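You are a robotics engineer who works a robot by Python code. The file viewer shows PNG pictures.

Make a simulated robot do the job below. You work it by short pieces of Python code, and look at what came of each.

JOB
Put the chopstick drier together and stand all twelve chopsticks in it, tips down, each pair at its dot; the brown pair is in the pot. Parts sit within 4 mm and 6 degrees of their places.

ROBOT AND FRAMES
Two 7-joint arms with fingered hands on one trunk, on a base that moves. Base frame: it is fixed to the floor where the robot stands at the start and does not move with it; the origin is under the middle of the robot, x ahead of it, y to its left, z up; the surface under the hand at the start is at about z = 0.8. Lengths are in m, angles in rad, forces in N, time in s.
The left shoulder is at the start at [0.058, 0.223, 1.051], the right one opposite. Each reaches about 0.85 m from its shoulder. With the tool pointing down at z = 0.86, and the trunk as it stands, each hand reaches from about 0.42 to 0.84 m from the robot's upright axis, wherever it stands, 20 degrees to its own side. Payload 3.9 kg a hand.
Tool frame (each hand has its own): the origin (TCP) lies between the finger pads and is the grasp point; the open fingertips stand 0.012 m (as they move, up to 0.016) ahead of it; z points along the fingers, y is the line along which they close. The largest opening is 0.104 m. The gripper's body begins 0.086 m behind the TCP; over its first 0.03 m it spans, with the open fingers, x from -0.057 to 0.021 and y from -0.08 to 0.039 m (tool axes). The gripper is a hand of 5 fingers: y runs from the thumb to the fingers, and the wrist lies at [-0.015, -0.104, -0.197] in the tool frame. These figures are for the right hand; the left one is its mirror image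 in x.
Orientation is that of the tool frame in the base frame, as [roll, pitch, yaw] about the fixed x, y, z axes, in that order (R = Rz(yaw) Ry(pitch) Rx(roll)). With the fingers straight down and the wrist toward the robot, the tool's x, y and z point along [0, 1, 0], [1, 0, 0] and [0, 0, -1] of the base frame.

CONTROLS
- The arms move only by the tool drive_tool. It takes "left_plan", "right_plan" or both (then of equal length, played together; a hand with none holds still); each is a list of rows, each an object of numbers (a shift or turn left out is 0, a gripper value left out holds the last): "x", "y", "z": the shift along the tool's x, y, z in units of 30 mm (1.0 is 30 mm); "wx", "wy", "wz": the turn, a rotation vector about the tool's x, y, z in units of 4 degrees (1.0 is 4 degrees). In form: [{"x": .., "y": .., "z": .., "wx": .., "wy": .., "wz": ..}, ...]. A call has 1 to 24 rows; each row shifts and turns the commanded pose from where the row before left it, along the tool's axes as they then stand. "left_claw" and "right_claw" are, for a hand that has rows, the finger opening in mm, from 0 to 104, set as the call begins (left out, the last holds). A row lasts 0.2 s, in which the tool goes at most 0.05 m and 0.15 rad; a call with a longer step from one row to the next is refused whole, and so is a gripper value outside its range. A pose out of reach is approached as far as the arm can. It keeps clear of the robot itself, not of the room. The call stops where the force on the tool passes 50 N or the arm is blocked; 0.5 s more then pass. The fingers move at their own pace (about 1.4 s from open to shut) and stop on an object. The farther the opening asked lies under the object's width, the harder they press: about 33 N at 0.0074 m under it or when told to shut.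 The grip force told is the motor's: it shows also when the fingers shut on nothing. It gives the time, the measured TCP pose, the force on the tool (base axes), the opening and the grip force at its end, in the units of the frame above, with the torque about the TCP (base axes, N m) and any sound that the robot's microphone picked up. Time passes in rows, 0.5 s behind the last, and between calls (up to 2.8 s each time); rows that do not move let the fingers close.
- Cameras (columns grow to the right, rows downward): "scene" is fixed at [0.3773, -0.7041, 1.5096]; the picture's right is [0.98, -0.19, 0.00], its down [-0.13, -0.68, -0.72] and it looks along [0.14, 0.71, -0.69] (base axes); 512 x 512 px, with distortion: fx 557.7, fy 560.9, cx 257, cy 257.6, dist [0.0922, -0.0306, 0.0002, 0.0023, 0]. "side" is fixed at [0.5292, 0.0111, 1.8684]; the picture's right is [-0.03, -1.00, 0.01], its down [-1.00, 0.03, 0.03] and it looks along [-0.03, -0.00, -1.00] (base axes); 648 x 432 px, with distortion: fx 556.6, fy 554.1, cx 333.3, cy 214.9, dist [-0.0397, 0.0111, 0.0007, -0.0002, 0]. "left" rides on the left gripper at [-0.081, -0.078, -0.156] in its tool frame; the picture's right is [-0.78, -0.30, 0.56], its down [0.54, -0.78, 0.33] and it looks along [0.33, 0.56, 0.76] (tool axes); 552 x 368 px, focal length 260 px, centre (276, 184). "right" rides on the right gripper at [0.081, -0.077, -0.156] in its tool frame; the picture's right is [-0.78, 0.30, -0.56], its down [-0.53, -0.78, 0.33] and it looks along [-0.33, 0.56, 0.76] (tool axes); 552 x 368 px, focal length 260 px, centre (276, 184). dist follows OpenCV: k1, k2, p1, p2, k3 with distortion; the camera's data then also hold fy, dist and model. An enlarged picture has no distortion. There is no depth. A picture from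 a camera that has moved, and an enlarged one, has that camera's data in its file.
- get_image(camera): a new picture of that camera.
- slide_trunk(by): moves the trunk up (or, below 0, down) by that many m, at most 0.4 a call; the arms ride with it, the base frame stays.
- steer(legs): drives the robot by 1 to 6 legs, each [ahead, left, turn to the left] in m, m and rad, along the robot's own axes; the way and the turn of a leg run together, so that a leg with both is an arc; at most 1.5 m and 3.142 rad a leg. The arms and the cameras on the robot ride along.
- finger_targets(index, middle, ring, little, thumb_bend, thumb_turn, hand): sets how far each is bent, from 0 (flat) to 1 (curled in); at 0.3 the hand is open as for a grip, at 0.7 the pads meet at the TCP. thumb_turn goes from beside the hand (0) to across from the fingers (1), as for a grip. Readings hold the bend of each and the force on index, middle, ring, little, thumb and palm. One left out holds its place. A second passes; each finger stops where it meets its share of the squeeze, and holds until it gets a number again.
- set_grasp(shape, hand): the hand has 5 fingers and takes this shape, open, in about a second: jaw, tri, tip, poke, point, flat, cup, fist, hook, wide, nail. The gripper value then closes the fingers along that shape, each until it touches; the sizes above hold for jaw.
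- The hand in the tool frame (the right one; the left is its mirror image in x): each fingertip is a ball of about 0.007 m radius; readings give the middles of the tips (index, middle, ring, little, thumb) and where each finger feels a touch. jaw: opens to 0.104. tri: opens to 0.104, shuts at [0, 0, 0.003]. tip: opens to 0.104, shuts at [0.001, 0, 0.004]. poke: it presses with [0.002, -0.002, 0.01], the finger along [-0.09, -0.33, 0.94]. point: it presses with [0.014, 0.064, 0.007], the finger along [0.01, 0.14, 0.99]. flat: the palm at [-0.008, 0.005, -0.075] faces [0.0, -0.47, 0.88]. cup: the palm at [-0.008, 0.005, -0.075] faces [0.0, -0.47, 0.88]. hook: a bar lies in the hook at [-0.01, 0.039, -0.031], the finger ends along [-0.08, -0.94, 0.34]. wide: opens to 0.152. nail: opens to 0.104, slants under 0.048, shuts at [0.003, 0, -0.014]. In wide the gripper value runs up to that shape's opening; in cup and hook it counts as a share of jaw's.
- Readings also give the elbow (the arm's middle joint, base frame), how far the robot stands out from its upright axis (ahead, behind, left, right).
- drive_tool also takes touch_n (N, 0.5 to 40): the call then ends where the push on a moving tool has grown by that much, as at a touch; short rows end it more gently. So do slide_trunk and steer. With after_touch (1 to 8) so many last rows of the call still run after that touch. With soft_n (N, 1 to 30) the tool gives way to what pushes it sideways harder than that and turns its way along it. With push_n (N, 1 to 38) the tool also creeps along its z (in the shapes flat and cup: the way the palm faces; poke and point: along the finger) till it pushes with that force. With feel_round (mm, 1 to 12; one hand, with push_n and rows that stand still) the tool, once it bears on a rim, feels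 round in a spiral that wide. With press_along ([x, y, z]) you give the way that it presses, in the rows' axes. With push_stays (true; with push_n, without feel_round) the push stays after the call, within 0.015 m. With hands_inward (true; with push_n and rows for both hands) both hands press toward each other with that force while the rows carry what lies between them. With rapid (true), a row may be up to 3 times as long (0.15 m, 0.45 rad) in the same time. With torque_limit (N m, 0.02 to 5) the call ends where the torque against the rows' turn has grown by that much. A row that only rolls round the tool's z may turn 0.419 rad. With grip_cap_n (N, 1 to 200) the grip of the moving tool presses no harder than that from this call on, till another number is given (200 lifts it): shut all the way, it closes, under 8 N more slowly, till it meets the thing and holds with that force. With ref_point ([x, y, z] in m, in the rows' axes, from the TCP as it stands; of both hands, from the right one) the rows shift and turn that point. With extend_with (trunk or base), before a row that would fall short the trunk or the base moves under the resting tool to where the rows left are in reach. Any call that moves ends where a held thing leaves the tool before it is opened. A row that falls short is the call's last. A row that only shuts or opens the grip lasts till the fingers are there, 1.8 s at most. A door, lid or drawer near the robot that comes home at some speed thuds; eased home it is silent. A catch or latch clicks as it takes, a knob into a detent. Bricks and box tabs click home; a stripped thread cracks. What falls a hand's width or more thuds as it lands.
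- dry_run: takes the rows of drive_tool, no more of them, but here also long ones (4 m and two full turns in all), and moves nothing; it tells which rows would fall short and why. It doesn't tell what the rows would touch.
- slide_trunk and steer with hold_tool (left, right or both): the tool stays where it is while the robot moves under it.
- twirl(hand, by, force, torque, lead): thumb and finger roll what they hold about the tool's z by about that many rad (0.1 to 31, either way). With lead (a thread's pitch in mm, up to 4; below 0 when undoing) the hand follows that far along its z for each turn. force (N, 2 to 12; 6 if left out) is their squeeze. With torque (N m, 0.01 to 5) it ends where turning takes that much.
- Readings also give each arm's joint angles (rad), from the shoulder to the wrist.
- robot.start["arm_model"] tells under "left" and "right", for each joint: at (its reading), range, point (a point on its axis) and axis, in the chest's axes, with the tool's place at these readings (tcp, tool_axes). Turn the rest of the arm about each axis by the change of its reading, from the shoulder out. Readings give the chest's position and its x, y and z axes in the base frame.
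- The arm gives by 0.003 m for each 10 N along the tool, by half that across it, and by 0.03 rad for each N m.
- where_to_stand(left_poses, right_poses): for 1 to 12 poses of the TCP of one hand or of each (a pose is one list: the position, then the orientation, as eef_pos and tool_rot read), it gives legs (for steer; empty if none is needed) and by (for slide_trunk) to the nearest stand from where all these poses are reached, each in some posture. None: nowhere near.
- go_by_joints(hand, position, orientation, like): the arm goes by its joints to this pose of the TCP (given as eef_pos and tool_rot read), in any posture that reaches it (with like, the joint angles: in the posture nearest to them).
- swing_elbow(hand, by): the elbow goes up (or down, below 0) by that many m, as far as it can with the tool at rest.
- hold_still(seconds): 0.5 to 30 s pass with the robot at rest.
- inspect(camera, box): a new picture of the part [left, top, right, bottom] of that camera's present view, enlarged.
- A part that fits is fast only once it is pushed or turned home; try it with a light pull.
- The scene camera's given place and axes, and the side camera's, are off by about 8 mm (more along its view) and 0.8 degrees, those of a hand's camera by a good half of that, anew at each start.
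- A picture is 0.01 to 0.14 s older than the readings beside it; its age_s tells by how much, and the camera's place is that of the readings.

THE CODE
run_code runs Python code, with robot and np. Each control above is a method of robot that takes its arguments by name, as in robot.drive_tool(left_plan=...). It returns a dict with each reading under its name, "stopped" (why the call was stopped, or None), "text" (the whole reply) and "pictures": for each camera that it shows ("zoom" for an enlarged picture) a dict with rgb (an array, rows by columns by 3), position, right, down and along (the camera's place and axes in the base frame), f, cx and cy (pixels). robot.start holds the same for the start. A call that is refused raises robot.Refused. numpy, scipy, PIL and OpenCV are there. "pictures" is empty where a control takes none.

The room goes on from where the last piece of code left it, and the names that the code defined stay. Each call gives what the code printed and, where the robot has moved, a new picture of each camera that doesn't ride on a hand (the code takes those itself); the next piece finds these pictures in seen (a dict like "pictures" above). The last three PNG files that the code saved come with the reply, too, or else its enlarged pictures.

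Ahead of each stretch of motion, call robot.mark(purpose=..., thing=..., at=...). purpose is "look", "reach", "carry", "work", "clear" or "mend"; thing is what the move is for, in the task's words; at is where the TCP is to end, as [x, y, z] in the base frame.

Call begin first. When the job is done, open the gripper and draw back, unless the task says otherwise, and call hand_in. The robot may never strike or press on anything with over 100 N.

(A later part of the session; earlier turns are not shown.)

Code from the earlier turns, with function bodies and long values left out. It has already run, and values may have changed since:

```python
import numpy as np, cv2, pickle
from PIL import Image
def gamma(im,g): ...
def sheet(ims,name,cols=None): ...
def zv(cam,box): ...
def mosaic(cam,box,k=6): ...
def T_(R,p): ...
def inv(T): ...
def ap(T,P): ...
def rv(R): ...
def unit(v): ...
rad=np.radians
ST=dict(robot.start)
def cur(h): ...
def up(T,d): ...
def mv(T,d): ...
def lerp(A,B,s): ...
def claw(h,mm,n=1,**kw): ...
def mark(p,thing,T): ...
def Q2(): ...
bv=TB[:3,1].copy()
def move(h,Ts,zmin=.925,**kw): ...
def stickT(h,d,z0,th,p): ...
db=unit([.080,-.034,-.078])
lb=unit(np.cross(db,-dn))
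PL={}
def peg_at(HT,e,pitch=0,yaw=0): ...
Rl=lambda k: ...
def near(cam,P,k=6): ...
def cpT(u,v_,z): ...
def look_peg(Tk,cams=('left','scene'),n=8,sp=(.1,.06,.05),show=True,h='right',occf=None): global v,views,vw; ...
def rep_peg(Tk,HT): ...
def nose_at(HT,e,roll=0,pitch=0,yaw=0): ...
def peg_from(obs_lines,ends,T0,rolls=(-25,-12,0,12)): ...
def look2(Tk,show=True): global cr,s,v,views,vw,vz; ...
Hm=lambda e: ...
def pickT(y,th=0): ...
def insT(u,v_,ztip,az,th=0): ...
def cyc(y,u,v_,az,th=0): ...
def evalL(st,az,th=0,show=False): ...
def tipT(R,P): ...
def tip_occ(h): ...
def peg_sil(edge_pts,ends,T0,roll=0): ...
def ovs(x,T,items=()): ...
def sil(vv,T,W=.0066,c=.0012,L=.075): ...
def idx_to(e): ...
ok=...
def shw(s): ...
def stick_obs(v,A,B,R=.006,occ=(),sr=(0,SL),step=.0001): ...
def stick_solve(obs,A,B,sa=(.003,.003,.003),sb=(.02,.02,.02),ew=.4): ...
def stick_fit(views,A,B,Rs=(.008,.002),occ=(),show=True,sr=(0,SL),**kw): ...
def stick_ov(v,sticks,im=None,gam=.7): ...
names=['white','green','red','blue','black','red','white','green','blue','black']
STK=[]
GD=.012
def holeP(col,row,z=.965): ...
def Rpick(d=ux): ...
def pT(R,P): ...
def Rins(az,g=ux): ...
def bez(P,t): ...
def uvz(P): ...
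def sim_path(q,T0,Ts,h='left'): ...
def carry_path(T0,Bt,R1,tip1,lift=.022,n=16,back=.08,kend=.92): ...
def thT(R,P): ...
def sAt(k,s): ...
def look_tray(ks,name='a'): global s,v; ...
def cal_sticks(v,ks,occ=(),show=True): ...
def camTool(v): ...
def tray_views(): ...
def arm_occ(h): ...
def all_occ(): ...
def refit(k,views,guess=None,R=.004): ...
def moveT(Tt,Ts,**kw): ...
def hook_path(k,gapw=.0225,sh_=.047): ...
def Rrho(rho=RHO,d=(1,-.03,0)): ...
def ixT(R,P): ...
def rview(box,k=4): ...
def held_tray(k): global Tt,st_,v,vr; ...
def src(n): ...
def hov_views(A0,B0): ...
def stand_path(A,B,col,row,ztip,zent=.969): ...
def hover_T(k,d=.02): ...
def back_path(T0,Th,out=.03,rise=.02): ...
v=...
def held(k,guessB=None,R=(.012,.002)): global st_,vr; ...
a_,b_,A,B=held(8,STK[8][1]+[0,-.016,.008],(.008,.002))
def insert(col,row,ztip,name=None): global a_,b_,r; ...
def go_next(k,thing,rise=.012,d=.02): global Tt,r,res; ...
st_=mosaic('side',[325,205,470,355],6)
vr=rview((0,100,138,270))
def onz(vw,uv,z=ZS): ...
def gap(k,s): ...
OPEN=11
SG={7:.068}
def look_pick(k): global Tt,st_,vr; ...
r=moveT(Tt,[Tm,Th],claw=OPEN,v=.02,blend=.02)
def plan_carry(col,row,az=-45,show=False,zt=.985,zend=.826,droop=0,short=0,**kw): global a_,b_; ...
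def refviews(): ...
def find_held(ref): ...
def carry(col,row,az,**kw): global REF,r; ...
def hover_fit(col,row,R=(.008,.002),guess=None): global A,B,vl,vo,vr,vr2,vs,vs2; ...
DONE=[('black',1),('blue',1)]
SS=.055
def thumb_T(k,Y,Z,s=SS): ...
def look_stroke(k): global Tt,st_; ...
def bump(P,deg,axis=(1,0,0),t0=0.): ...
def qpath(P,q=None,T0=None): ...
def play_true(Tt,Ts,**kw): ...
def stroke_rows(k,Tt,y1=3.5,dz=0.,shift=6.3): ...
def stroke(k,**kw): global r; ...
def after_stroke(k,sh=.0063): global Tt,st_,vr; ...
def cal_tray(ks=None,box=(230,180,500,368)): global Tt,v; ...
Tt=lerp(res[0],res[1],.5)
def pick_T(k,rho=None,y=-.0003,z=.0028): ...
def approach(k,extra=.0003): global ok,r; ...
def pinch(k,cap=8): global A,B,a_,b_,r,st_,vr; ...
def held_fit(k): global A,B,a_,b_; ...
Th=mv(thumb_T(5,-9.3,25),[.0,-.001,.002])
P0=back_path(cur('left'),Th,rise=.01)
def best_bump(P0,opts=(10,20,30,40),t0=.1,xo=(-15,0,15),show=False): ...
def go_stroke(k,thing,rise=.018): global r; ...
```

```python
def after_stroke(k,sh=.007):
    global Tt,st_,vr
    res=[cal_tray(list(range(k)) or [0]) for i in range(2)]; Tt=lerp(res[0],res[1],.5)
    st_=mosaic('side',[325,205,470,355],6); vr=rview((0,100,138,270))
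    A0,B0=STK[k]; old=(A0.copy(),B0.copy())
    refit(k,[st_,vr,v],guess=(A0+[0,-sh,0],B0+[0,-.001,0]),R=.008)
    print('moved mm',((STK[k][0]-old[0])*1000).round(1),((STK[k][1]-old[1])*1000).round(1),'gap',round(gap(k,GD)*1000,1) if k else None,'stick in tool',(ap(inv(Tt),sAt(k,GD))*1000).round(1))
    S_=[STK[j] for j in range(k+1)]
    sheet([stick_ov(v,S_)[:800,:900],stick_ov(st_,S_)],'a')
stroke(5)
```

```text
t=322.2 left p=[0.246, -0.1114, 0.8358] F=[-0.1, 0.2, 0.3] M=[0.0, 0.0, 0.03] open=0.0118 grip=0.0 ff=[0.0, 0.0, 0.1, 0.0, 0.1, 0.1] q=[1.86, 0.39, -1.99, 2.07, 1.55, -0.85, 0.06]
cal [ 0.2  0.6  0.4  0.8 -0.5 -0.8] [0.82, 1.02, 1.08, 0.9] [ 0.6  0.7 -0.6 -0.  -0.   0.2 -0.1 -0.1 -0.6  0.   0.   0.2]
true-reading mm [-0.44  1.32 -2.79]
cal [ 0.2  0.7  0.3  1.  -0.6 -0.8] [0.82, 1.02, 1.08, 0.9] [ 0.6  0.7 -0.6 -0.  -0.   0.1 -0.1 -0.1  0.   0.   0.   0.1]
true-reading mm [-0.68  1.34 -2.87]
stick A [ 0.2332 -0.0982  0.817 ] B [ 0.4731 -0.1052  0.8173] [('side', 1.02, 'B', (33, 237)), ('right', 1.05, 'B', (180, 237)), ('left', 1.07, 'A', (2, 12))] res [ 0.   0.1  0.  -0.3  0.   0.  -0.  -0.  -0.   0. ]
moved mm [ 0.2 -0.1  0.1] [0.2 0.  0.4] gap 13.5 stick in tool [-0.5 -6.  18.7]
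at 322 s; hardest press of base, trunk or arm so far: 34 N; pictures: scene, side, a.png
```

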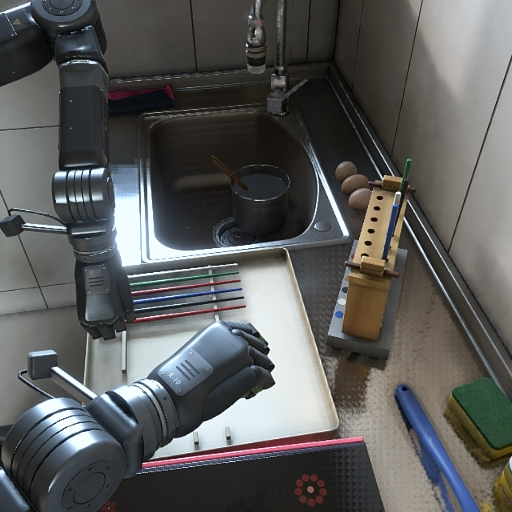

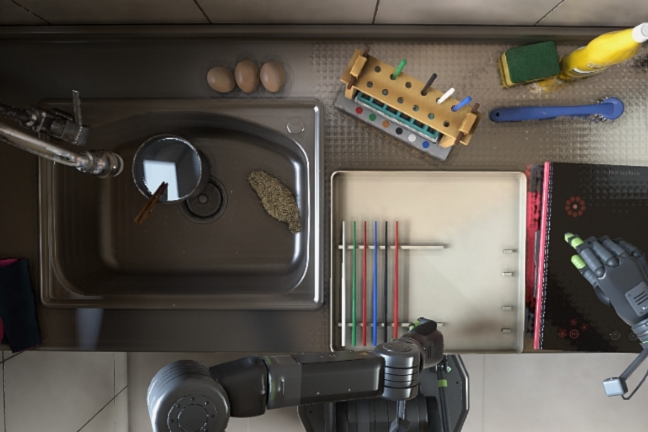

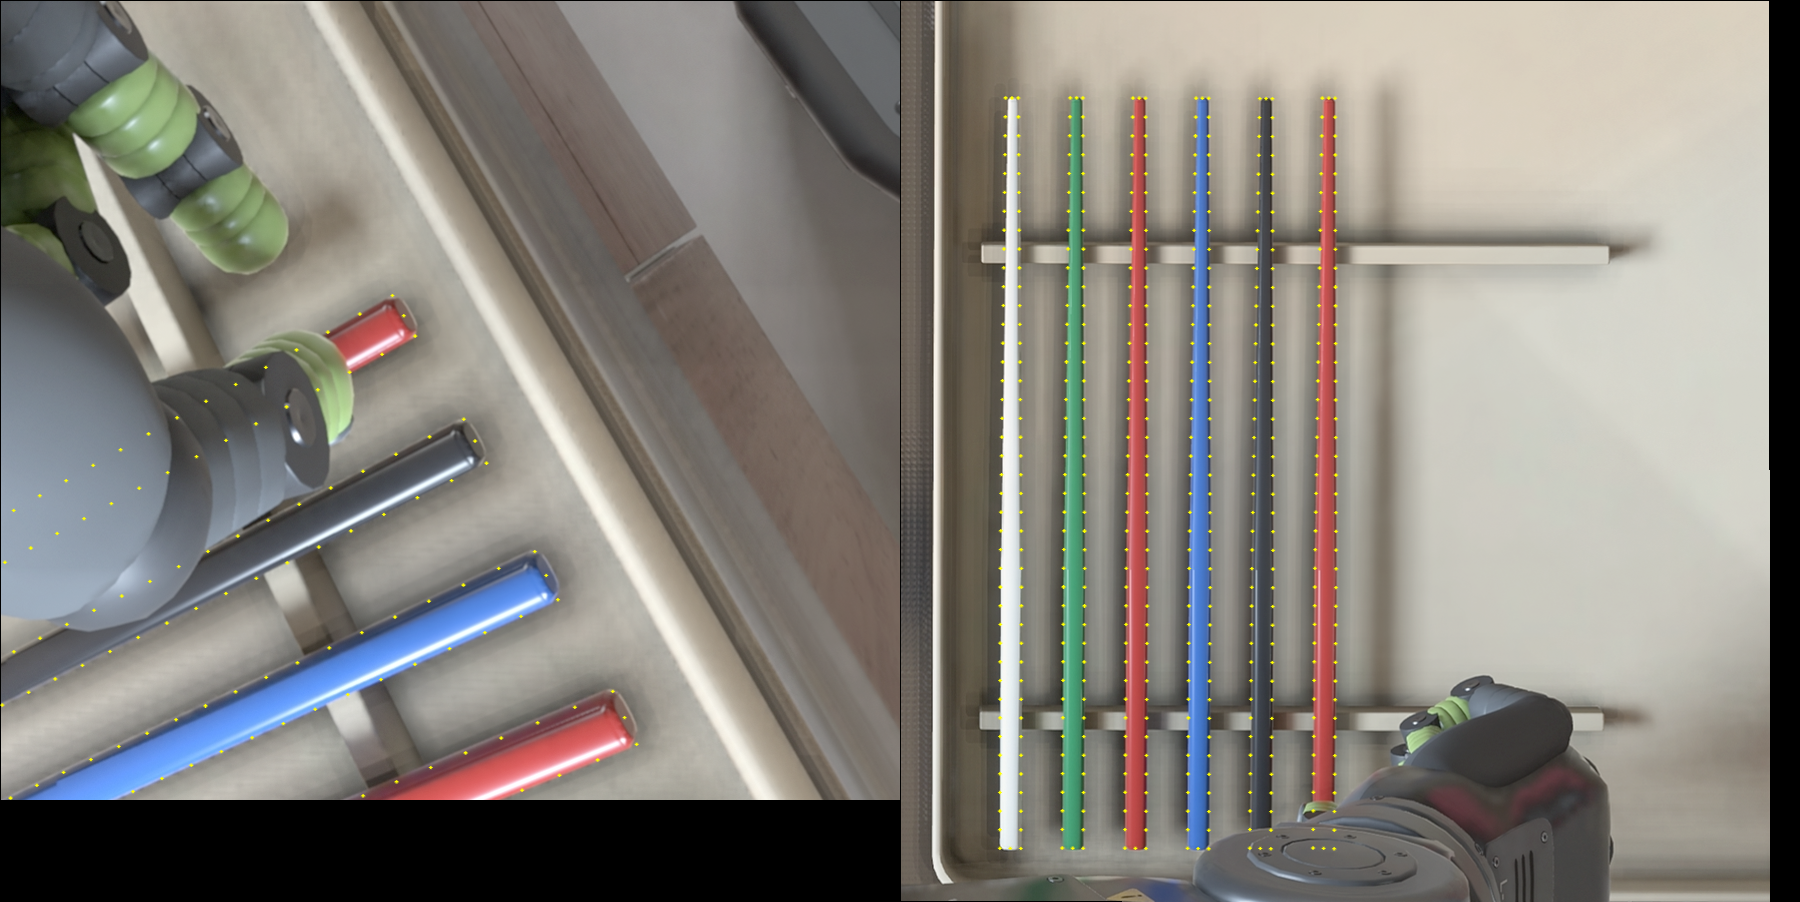

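```python
def stroke_rows(k,Tt,y1=4.,dz=-2.,shift=8,lead=None):
    f=lambda Y,Z,s=SS: thumb_T(k,Y,Z,s); a=f(-9.3,8.8+dz)
    if lead: Ts=[up(lerp(Tt,f(-9.3,17),x),z) for x,z in ((.2,.001),(.6,.002),(.92,.001))]+[f(-9.3,15),f(-9.3,11),f(-9.3,9.6+dz),a]
    else: Ts=[lerp(Tt,a,x) for x in (.3,.65,.9,1.)]
    Ts+=[f(-8.5,8.8+dz),f(-5.5,9.5+dz),f(-2,10.+dz),f(y1-2,10.2+dz),f(y1,10.2+dz),f(y1+.3,11.5+dz),f(y1+.3,15),f(y1-.3,19.5,SS-.005)]
    h=mv(hover_T(k,.015),.001*shift*unit(np.cross(STK[k][1]-STK[k][0],[0,0,1])))
    e=Ts[-1]; Ts+=[up(lerp(e,h,x),z) for x,z in ((.25,.002),(.6,.002),(.88,.001),(1,0))]
    return Ts
def stroke(k,purpose='work',**kw):
    global r
    Ts=stroke_rows(k,Tt,**kw); mark(purpose,names[k]+' chopstick',Ts[-1])
    r=play_true(Tt,Ts)
    after_stroke(k,.008); print('end err',((Tt[:3,3]-Ts[-1][:3,3])*1000).round(1))
stroke(5,'mend',lead=True)
```

```text
t=326.4 left p=[0.2452, -0.1113, 0.8364] F=[-0.1, 0.8, 0.1] M=[0.03, 0.06, 0.01] open=0.0118 grip=0.0 ff=[0.0, 0.0, 0.0, 0.0, 0.0, 0.1] q=[1.88, 0.38, -1.99, 2.08, 1.55, -0.84, 0.08]
cal [0.5 0.3 0.7 0.3 0.2 0.5] [0.78, 0.96, 1.08, 0.92] [ 0.1  0.8 -0.6 -0.1 -0.1  0.1 -0.  -0.1 -0.7  0.1  0.1  0.1]
true-reading mm [-0.56 -1.55 -2.17]
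cal [0.5 0.3 0.7 0.3 0.2 0.5] [0.78, 0.95, 1.07, 0.92] [ 0.1  0.8 -0.6 -0.1 -0.1  0.1 -0.  -0.1 -0.7  0.1  0.1  0.1]
true-reading mm [-0.57 -1.55 -2.17]
stick A [ 0.2332 -0.1133  0.817 ] B [ 0.4731 -0.105   0.8175] [('side', 1.04, 'B', (47, 237)), ('right', 1.04, 'B', (179, 237)), ('left', 1.13, 'A', (2, 28))] res [ 0.   0.2  0.  -0.3 -0.1  0.   0.   0.  -0.1  0. ]
moved mm [ -0.  -15.1   0. ] [-0.1  0.1  0.2] gap 27.8 stick in tool [ 0.5  5.3 16.3]
end err [-0.2 -0.5  0.4]
at 326 s; hardest press of base, trunk or arm so far: 34 N; pictures: scene, side, a.png
```

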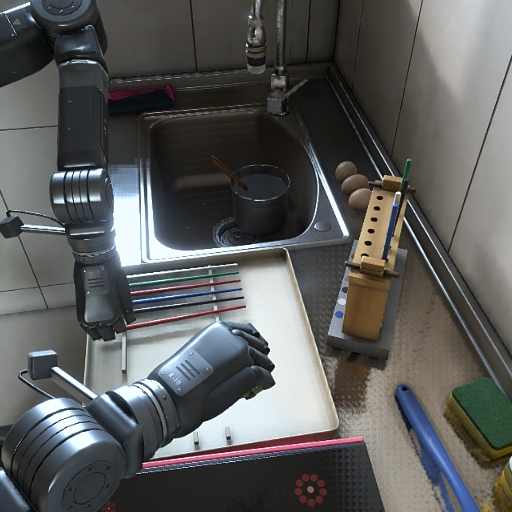

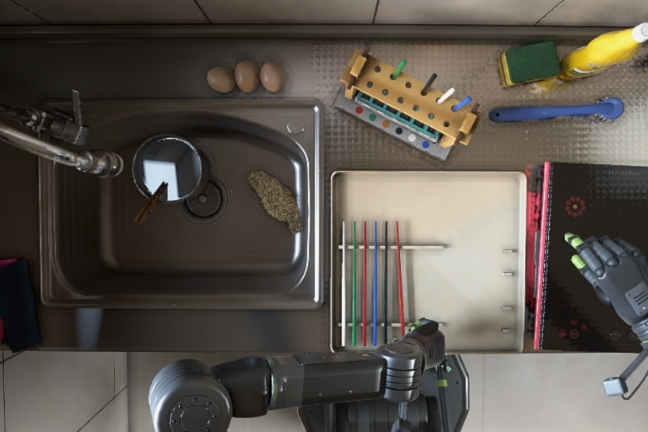

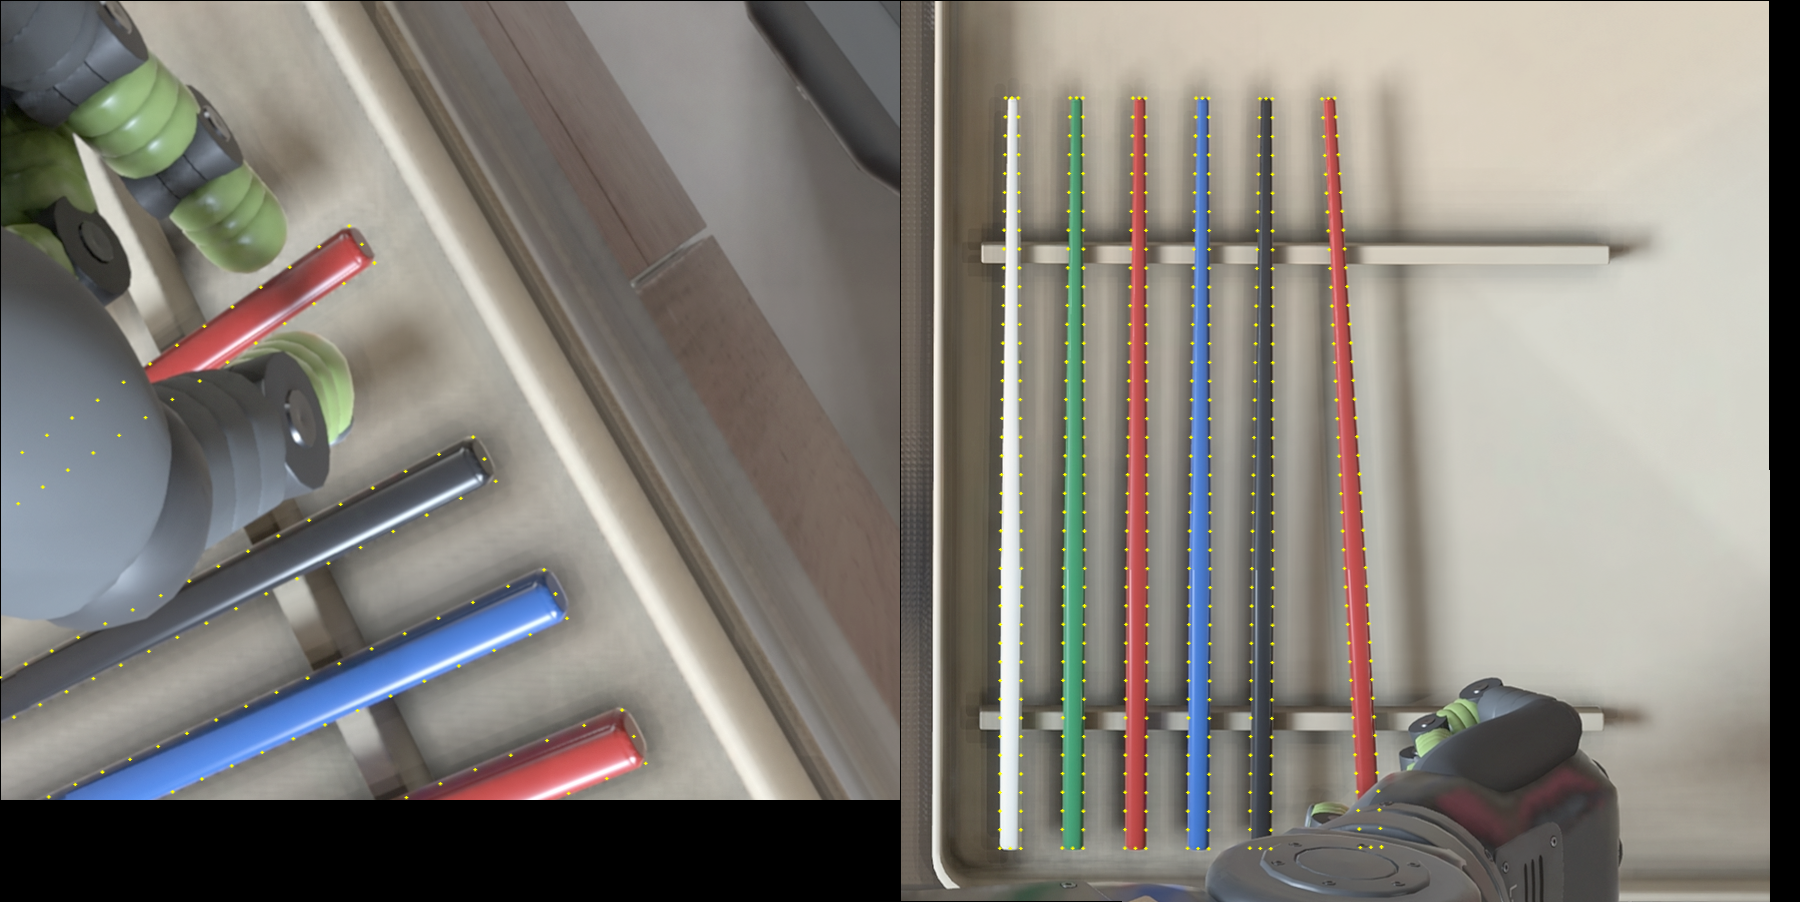

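```python
def approach(k,extra=.0003):
    global r,ok
    Tg=pick_T(k); mark('reach',names[k]+' chopstick',Tg); p=ap(inv(Tt),sAt(k,SG.get(k,GD)))
    via=[hover_T(k,min(.011,p[2]-.006))] if abs(p[1])>.0015 else []
    r=moveT(Tt,via+[Tg@T_(np.eye(3),[0,0,extra])],v=.006,blend=.003)
    cal_tray(list(range(k+1))); p=ap(inv(Tt),sAt(k,SG.get(k,GD)))*1000
    print('stick in tool',p.round(1),ST['left_fingertips'][0],r.get('left_touch'))
    ok=abs(p[1])<2 and .3<p[2]<4.
    Image.fromarray(stick_ov(v,[STK[j] for j in range(k+1)])[:600,:700]).save('a.png')
approach(5)
if ok: pinch(5,8)
```

```text
t=328.0 left p=[0.2468, -0.1143, 0.822] F=[0.2, 0.6, -0.3] M=[-0.02, 0.03, -0.01] open=0.0118 grip=0.1 ff=[0.1, 0.1, 0.0, 0.0, 0.0, 0.0] q=[1.85, 0.36, -2.03, 2.07, 1.48, -0.82, 0.17]
  rows 6 err mm [ 1.  -1.9  0.5] deg [-0.13 -0.08  0.02] meas-cmd [-0.2  0.2  0.1]
  elbow [0.2634, 0.202, 1.1659] pred dq [ 0.   -0.   -0.01 -0.   -0.    0.01 -0.  ]
cal [ 0.   0.5  0.2  0.7 -0.7 -1.5] [0.9, 1.06, 0.93, 1.08] [ 0.3  0.3  0.1 -0.1 -0.2 -0.  -0.  -0.1  0.1 -0.  -0.   0. ]
true-reading mm [-1.39  0.24 -2.78]
stick in tool [-0.2 -0.4  2.4] [-0.0018, 0.0128, 0.0041] None
t=329.4 left p=[0.2469, -0.114, 0.8221] F=[-1.1, -1.1, -0.1] M=[0.02, 0.0, 0.04] open=0.0047 grip=8.1 ff=[7.2, 0.0, 0.0, 0.0, 7.1, 0.1] q=[1.85, 0.37, -2.03, 2.07, 1.48, -0.82, 0.17]
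[-0.0013, 0.0075, 0.0041] [0.0007, -0.0083, 0.0029] [[-0.0012, 0.0042, 0.0042], None, None, None, [-0.0004, -0.0029, 0.0025]]
cal [ 0.1  0.5  0.2  0.7 -0.7 -1.3] [0.91, 1.06, 0.94] [ 0.3  0.3  0.1 -0.1 -0.2 -0.   0.  -0.1  0.1]
true-reading mm [-1.34  0.24 -2.98]
stick A [ 0.233  -0.1136  0.8187] B [ 0.4731 -0.1109  0.8183] [('side', 1.05, 'B', (53, 237)), ('right', 1.0, 'B', (177, 237)), ('left', 0.91, 'A', (2, 11))] res [ 0.1 -0.   0.1 -0.1  0.1 -0.  -0.1 -0.1 -0.1  0. ]
in hand: top [-12.5  -0.5   0.6] tip [227.4   5.9  -0.7] at x=0 [ 0.  -0.2  0.6] yaw/pitch deg [ 1.5 -0.3]
at 329 s; hardest press of base, trunk or arm so far: 34 N; pictures: scene, side, a.png, b.png, c.png
```

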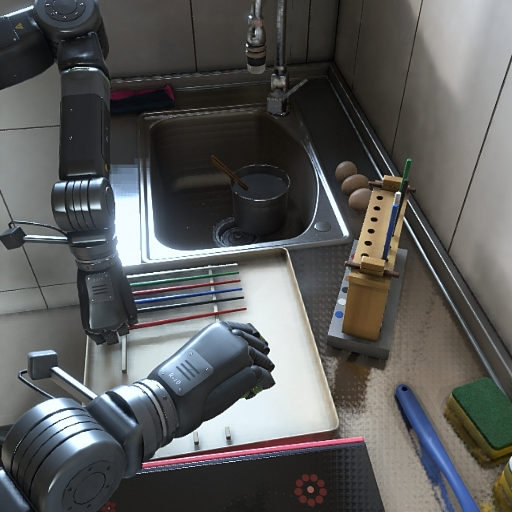

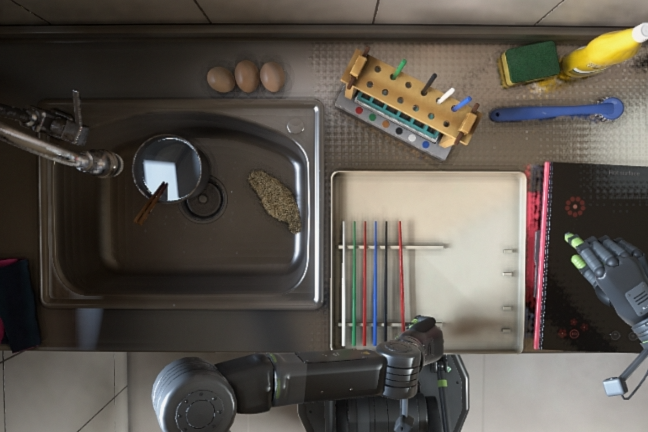

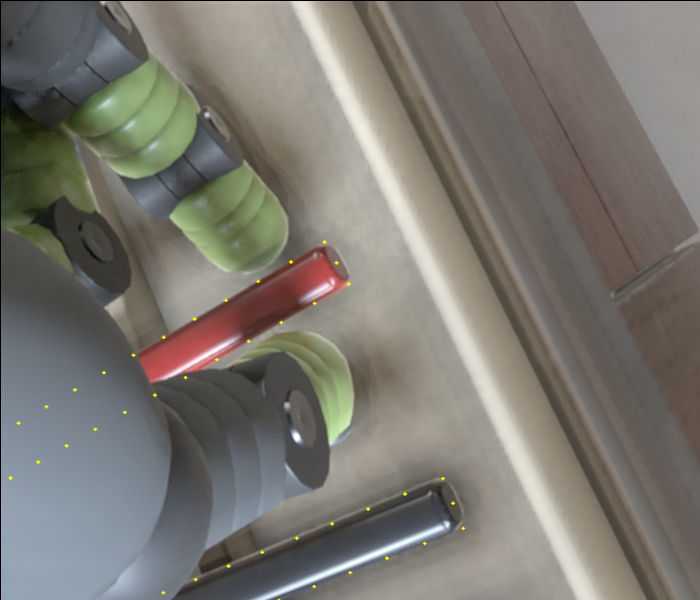

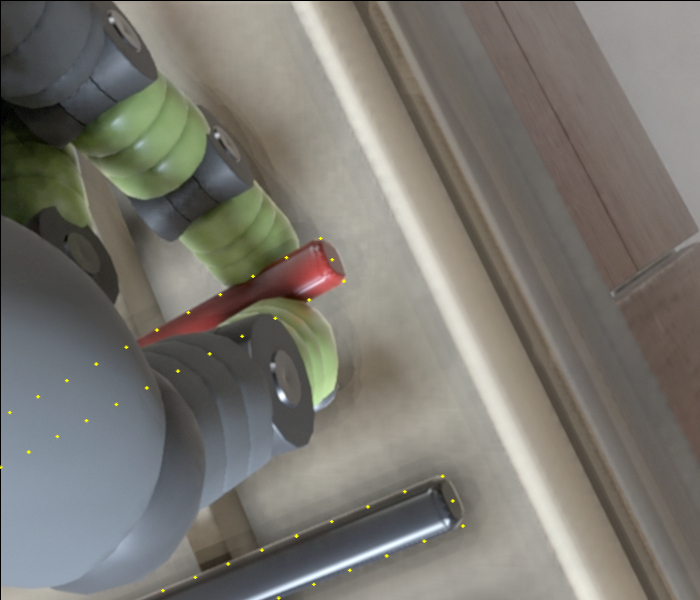

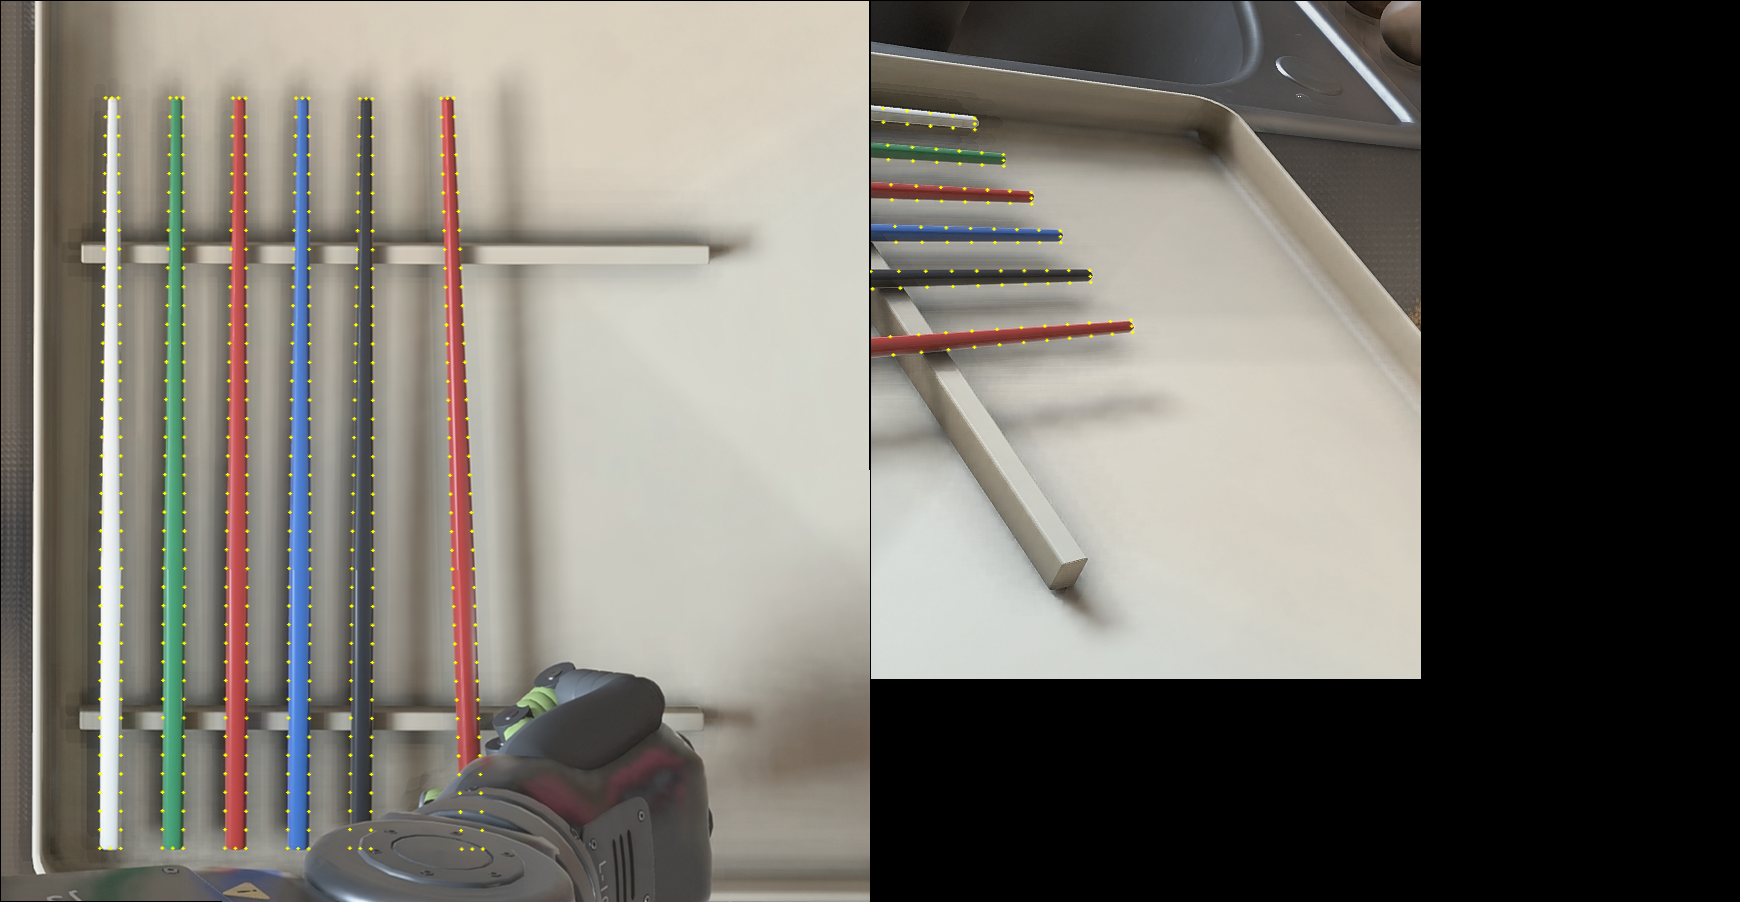

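```python
def plan_carry(col,row,az=-45,show=False,zt=.985,zend=.826,droop=0,short=0,yaw=1.,**kw):
    pp=a_+(b_-a_)*(-a_[0]/(b_-a_)[0]); g0=unit(b_-a_); g=unit([1,np.tan(rad(yaw)),np.tan(np.arctan2(g0[2],g0[0])+rad(droop))])
    a2,b2=pp-g*np.linalg.norm(a_-pp),pp+g*np.linalg.norm(b_-pp)
    R1=Rins(az,g); P=carry_path(cur('left'),b2,R1,holeP(col,row,zt)-short*bv,**kw)
    o=qpath(P+[T_(R1,holeP(col,row,zend)-R1@b2)]); print('az',az,'margin',o[:,7].min(),'elbow',o[:,8].min(),'err',o[:,9].max(),'q5',o[:,5].max().round(2),o[-1,:7].round(2))
    if show:
        for T in P[7:]: print(T[:3,3].round(3),ap(T,b2).round(3),uvz(ap(T,b2)).round(3))
    return P,a2,b2
for az in (-40,-45,-50,-55): plan_carry('red',1,az,az==-50,zend=.845,droop=4.5,short=.003,lift=.03,zt=.988)
```

```text
az -40 margin 0.23 elbow 1.037 err 0.0004 q5 -0.37 [ 1.38  0.25 -1.15  1.04 -0.11 -0.69  2.78]
az -45 margin 0.27 elbow 1.041 err 0.0004 q5 -0.29 [ 1.4   0.28 -1.17  1.03 -0.03 -0.57  2.74]
az -50 margin 0.3 elbow 1.05 err 0.0011 q5 -0.19 [ 1.42  0.31 -1.22  1.01  0.06 -0.45  2.7 ]
[ 0.421 -0.102  1.073] [0.554 0.025 0.939] [[-0.064 -0.183  0.939]]
[ 0.462 -0.097  1.104] [0.573 0.028 0.95 ] [[-0.076 -0.167  0.95 ]]
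[ 0.504 -0.094  1.132] [0.594 0.025 0.96 ] [[-0.083 -0.147  0.96 ]]
[ 0.546 -0.09   1.157] [0.615 0.016 0.969] [[-0.085 -0.124  0.969]]
[ 0.586 -0.087  1.179] [0.636 0.003 0.976] [[-0.084 -0.1    0.976]]
[ 0.624 -0.082  1.196] [ 0.657 -0.013  0.982] [[-0.08  -0.074  0.982]]
[ 0.659 -0.076  1.208] [ 0.677 -0.03   0.986] [[-0.074 -0.048  0.986]]
[ 0.689 -0.065  1.215] [ 0.695 -0.046  0.989] [[-0.069 -0.025  0.989]]
[ 0.711 -0.056  1.217] [ 0.712 -0.056  0.989] [[-0.068 -0.005  0.989]]
[ 0.726 -0.062  1.216] [ 0.726 -0.062  0.988] [[-0.07   0.01   0.988]]
az -55 margin 0.0 elbow 1.169 err 0.0554 q5 0.38 [ 1.93  0.18 -2.47  0.93  2.68  0.38  1.25]
at 329 s; hardest press of base, trunk or arm so far: 34 N; pictures: none, as the robot has not moved
```

```python
carry('red',1,-40,zend=.845,droop=4.5,short=.003,lift=.03,zt=.988)
```

```text
az -40 margin 0.23 elbow 1.037 err 0.0004 q5 -0.37 [ 1.38  0.25 -1.15  1.04 -0.11 -0.69  2.78]
t=335.3 left p=[0.7266, -0.0639, 1.2139] F=[0.0, 0.3, 0.4] M=[-0.01, -0.01, -0.01] open=0.005 grip=8.0 ff=[6.8, 0.1, 0.0, 0.0, 6.8, 0.1] q=[1.64, 0.24, -1.13, 1.01, 0.24, -0.78, 2.51]
  rows 25 err mm [ 0.8 -2.3 -1.7] deg [ 0.41  0.23 -0.13] meas-cmd [ 0.8 -2.3 -1.7]
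  elbow [0.2789, 0.1605, 1.1208] pred dq [ 0.    0.    0.    0.01  0.   -0.   -0.01]
found pitch,yaw [44.7  3.2 -1. ]
stick A [ 0.7282 -0.0629  1.2268] B [ 0.7177 -0.0673  0.9871] [('scene', 1.01, '', (149, 173)), ('scene', 0.97, '', (32, 173)), ('right', 1.04, 'B', (182, 237)), ('right', 0.88, 'B', (32, 237))] res [ 0.   0.  -0.   0.   0.1  0.  -0.   0.  -0.1  0.  -0. ]
stick A [ 0.7279 -0.0634  1.227 ] B [ 0.7182 -0.0668  0.9871] [('scene', 1.01, '', (149, 173)), ('scene', 0.97, '', (32, 173)), ('right', 1.04, 'B', (182, 237)), ('right', 0.88, 'B', (32, 237)), ('side', 0.7, 'A', (2, 126))] res [ 0.1  0.1 -0.1  0.2 -0.1 -0.1  0.   0.2 -0.2  0.1 -0.2  0.2 -0.4  0. ]
tip uvz [[-61.2   5.5 987.1]] [[-61.9   5.6 987.1]] top [[ -69.5   12.5 1227. ]] hole [[-69.8  13.3 965. ]] rcal [-0.   0.4 -0.1  0.1  0.2  0.9]
in hand [-13.1   1.   -0.4] [226.5  -4.4  13.7] [-1.3  3.4]
at 335 s; hardest press of base, trunk or arm so far: 34 N; pictures: scene, side, a.png
```

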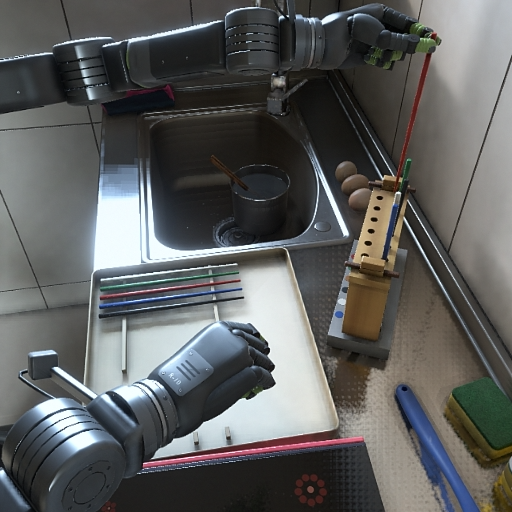

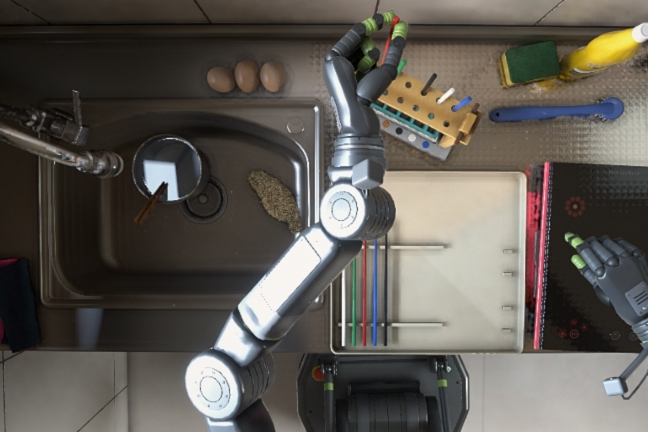

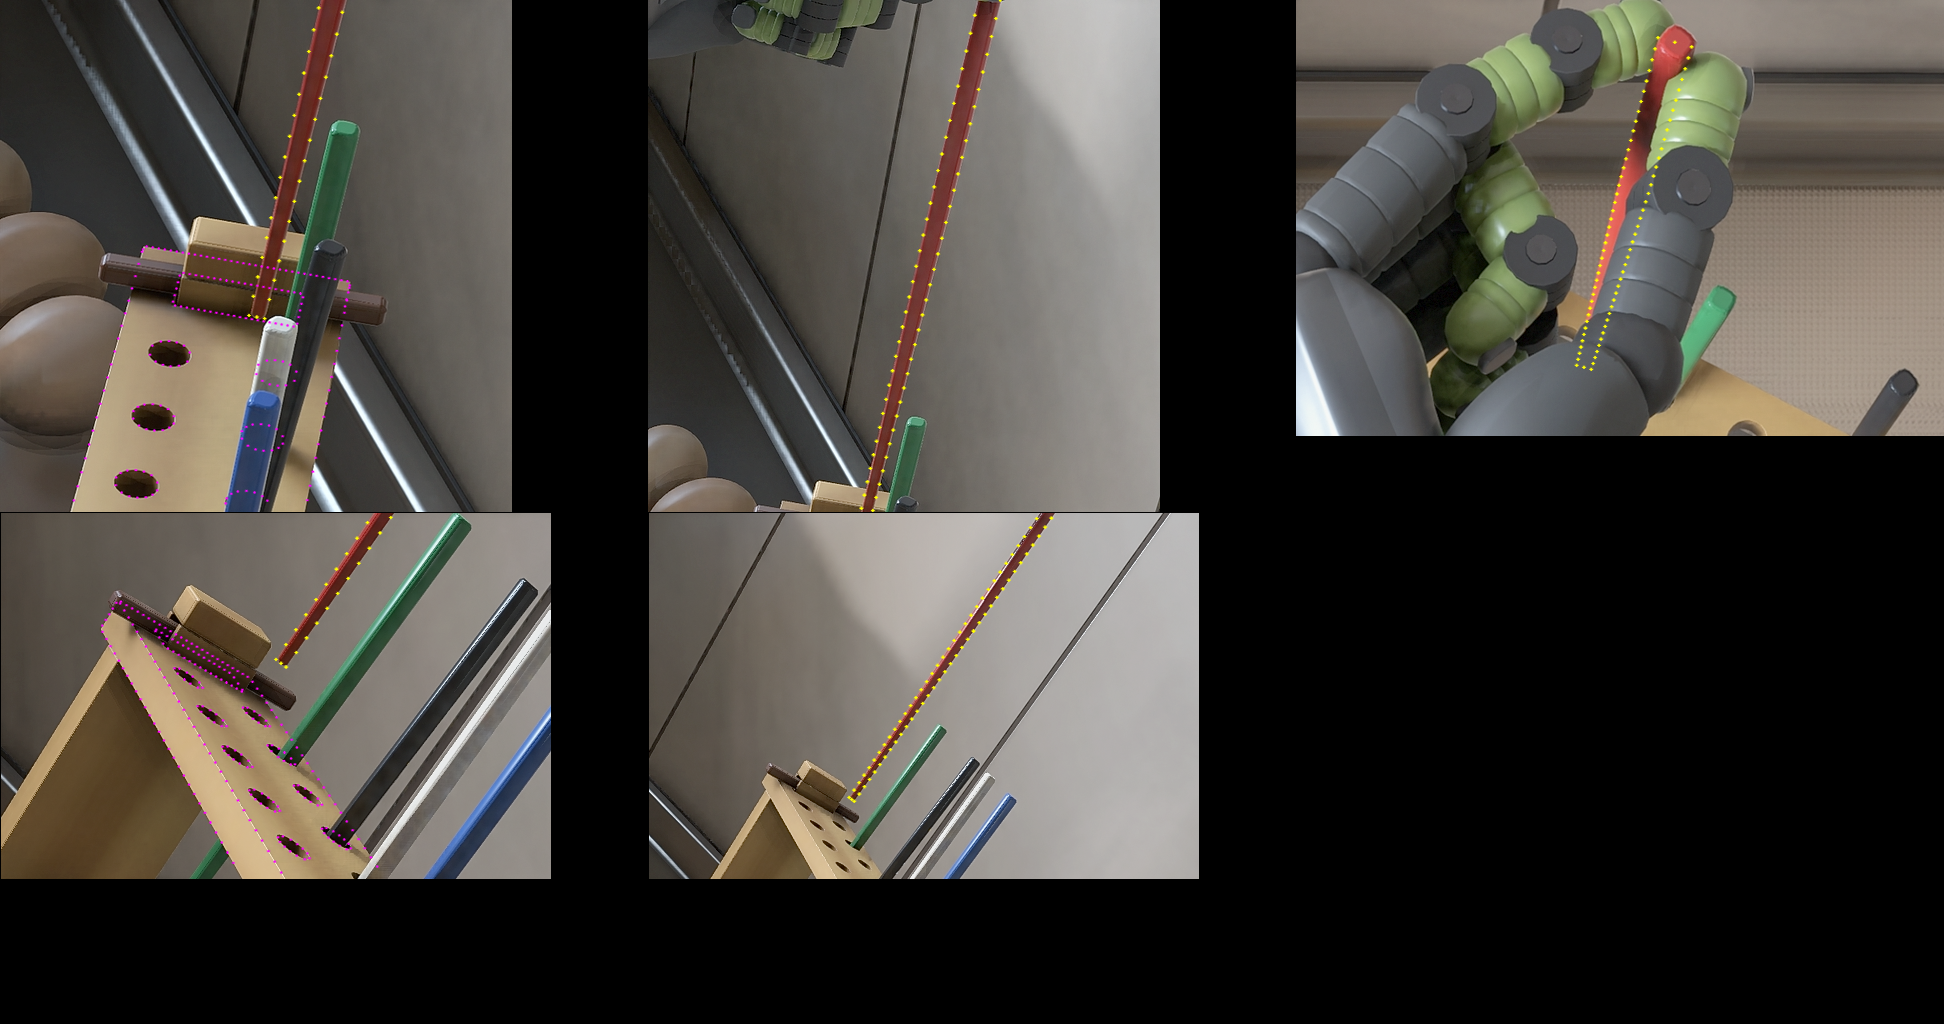

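```python
insert('red',1,.843)
```

```text
turn deg 2.2 shift mm [10.6  3.3]
(np.float64(0.21), np.float64(1.031), np.float64(0.001))
t=341.6 left p=[0.7292, -0.0644, 1.0708] F=[-0.1, 0.0, -0.8] M=[0.03, 0.0, -0.02] open=0.0044 grip=8.3 ff=[7.5, 0.0, 0.0, 0.1, 7.4, 0.0] q=[1.31, 0.21, -1.0, 1.04, -0.2, -0.66, 2.68]
  rows 15 err mm [0.3 0.  0.9] deg [-0.49  0.05  0.02] meas-cmd [ 0.6 -1.2 -0.8]
  elbow [0.2632, 0.1535, 1.0143] pred dq [-0.06 -0.04  0.14 -0.01 -0.03  0.01 -0.12]
[[-70.0, 14.8, 1083.9], [-68.4, 13.1, 843.9]]
at 342 s; hardest press of base, trunk or arm so far: 34 N; pictures: scene, side, a.png
```

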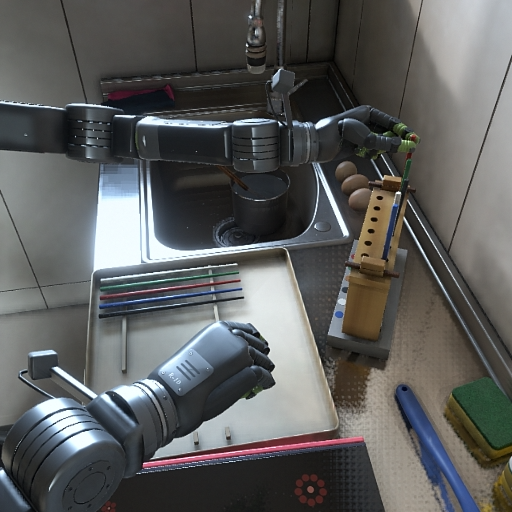

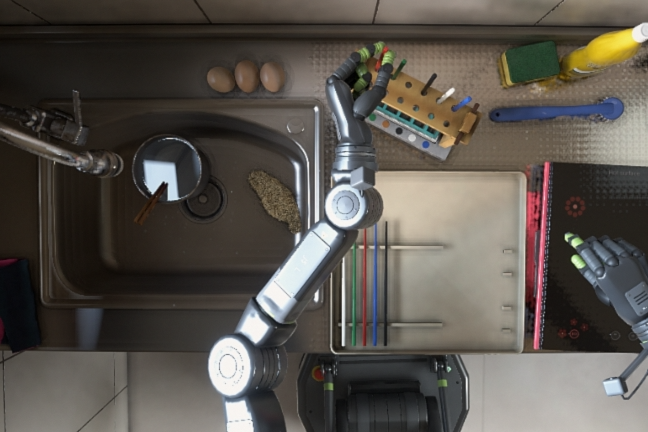

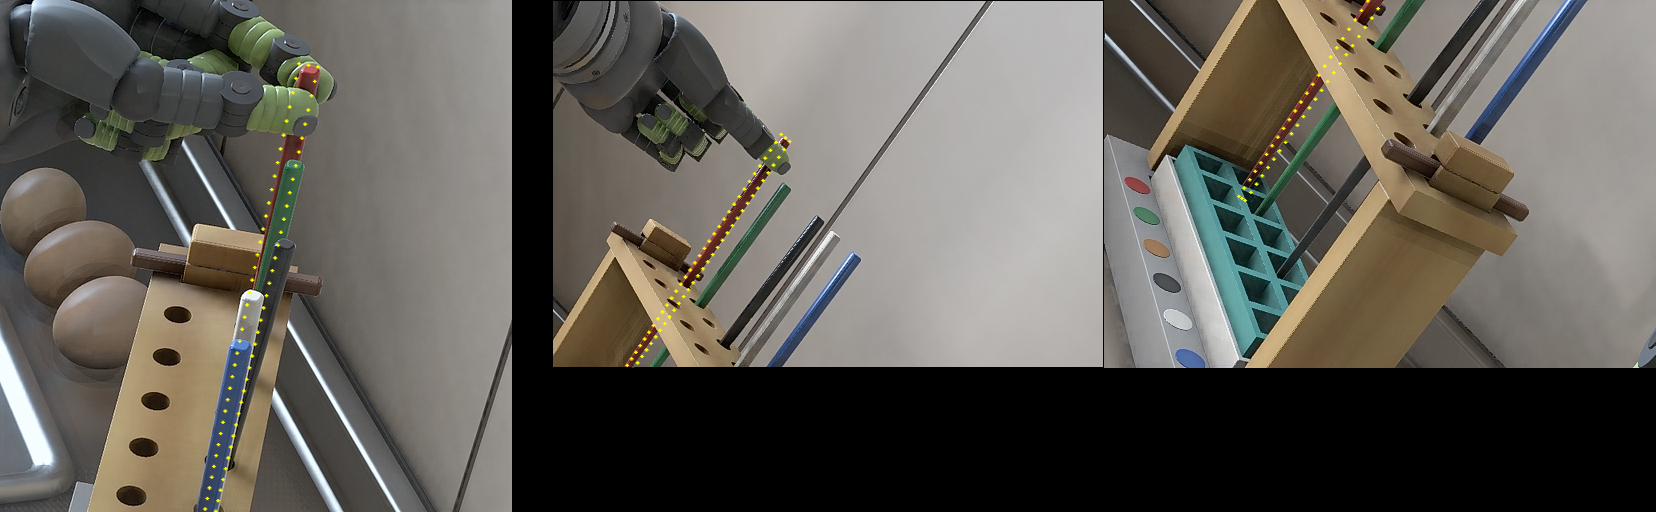

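```python
vo=zv('side',[110,125,218,233-36]); vo2=zv('side',[115,160,205,235])
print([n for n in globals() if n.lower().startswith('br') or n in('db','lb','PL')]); print(db,lb,PL.get('brA'))
Image.fromarray(gamma(mosaic('side',[115,125,215,235],6).rgb,.7)).resize((1200,1320),Image.LANCZOS).save('a.png')
Image.fromarray(gamma(zv('scene',[205,140,295,230]).rgb,.7)).resize((900,900),Image.LANCZOS).save('b.png')
for th in (0,20,45):
    T=stickT('left',db,-lb,th,np.array([.48,.4,.77])); print(th,T.round(3))
```

```text
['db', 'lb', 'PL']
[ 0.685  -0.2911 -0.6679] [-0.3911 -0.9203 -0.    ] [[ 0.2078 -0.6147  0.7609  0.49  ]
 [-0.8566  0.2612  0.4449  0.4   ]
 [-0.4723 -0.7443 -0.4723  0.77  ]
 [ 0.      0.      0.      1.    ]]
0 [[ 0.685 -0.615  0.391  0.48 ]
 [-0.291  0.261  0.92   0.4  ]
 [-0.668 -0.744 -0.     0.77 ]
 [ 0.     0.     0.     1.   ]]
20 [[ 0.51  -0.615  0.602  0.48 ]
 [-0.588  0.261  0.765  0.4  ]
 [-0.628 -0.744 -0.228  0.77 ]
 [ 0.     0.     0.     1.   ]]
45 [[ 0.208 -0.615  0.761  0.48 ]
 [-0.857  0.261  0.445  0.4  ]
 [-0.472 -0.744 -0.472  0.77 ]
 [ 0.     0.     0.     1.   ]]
at 342 s; hardest press of base, trunk or arm so far: 34 N; pictures: a.png, b.png
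```

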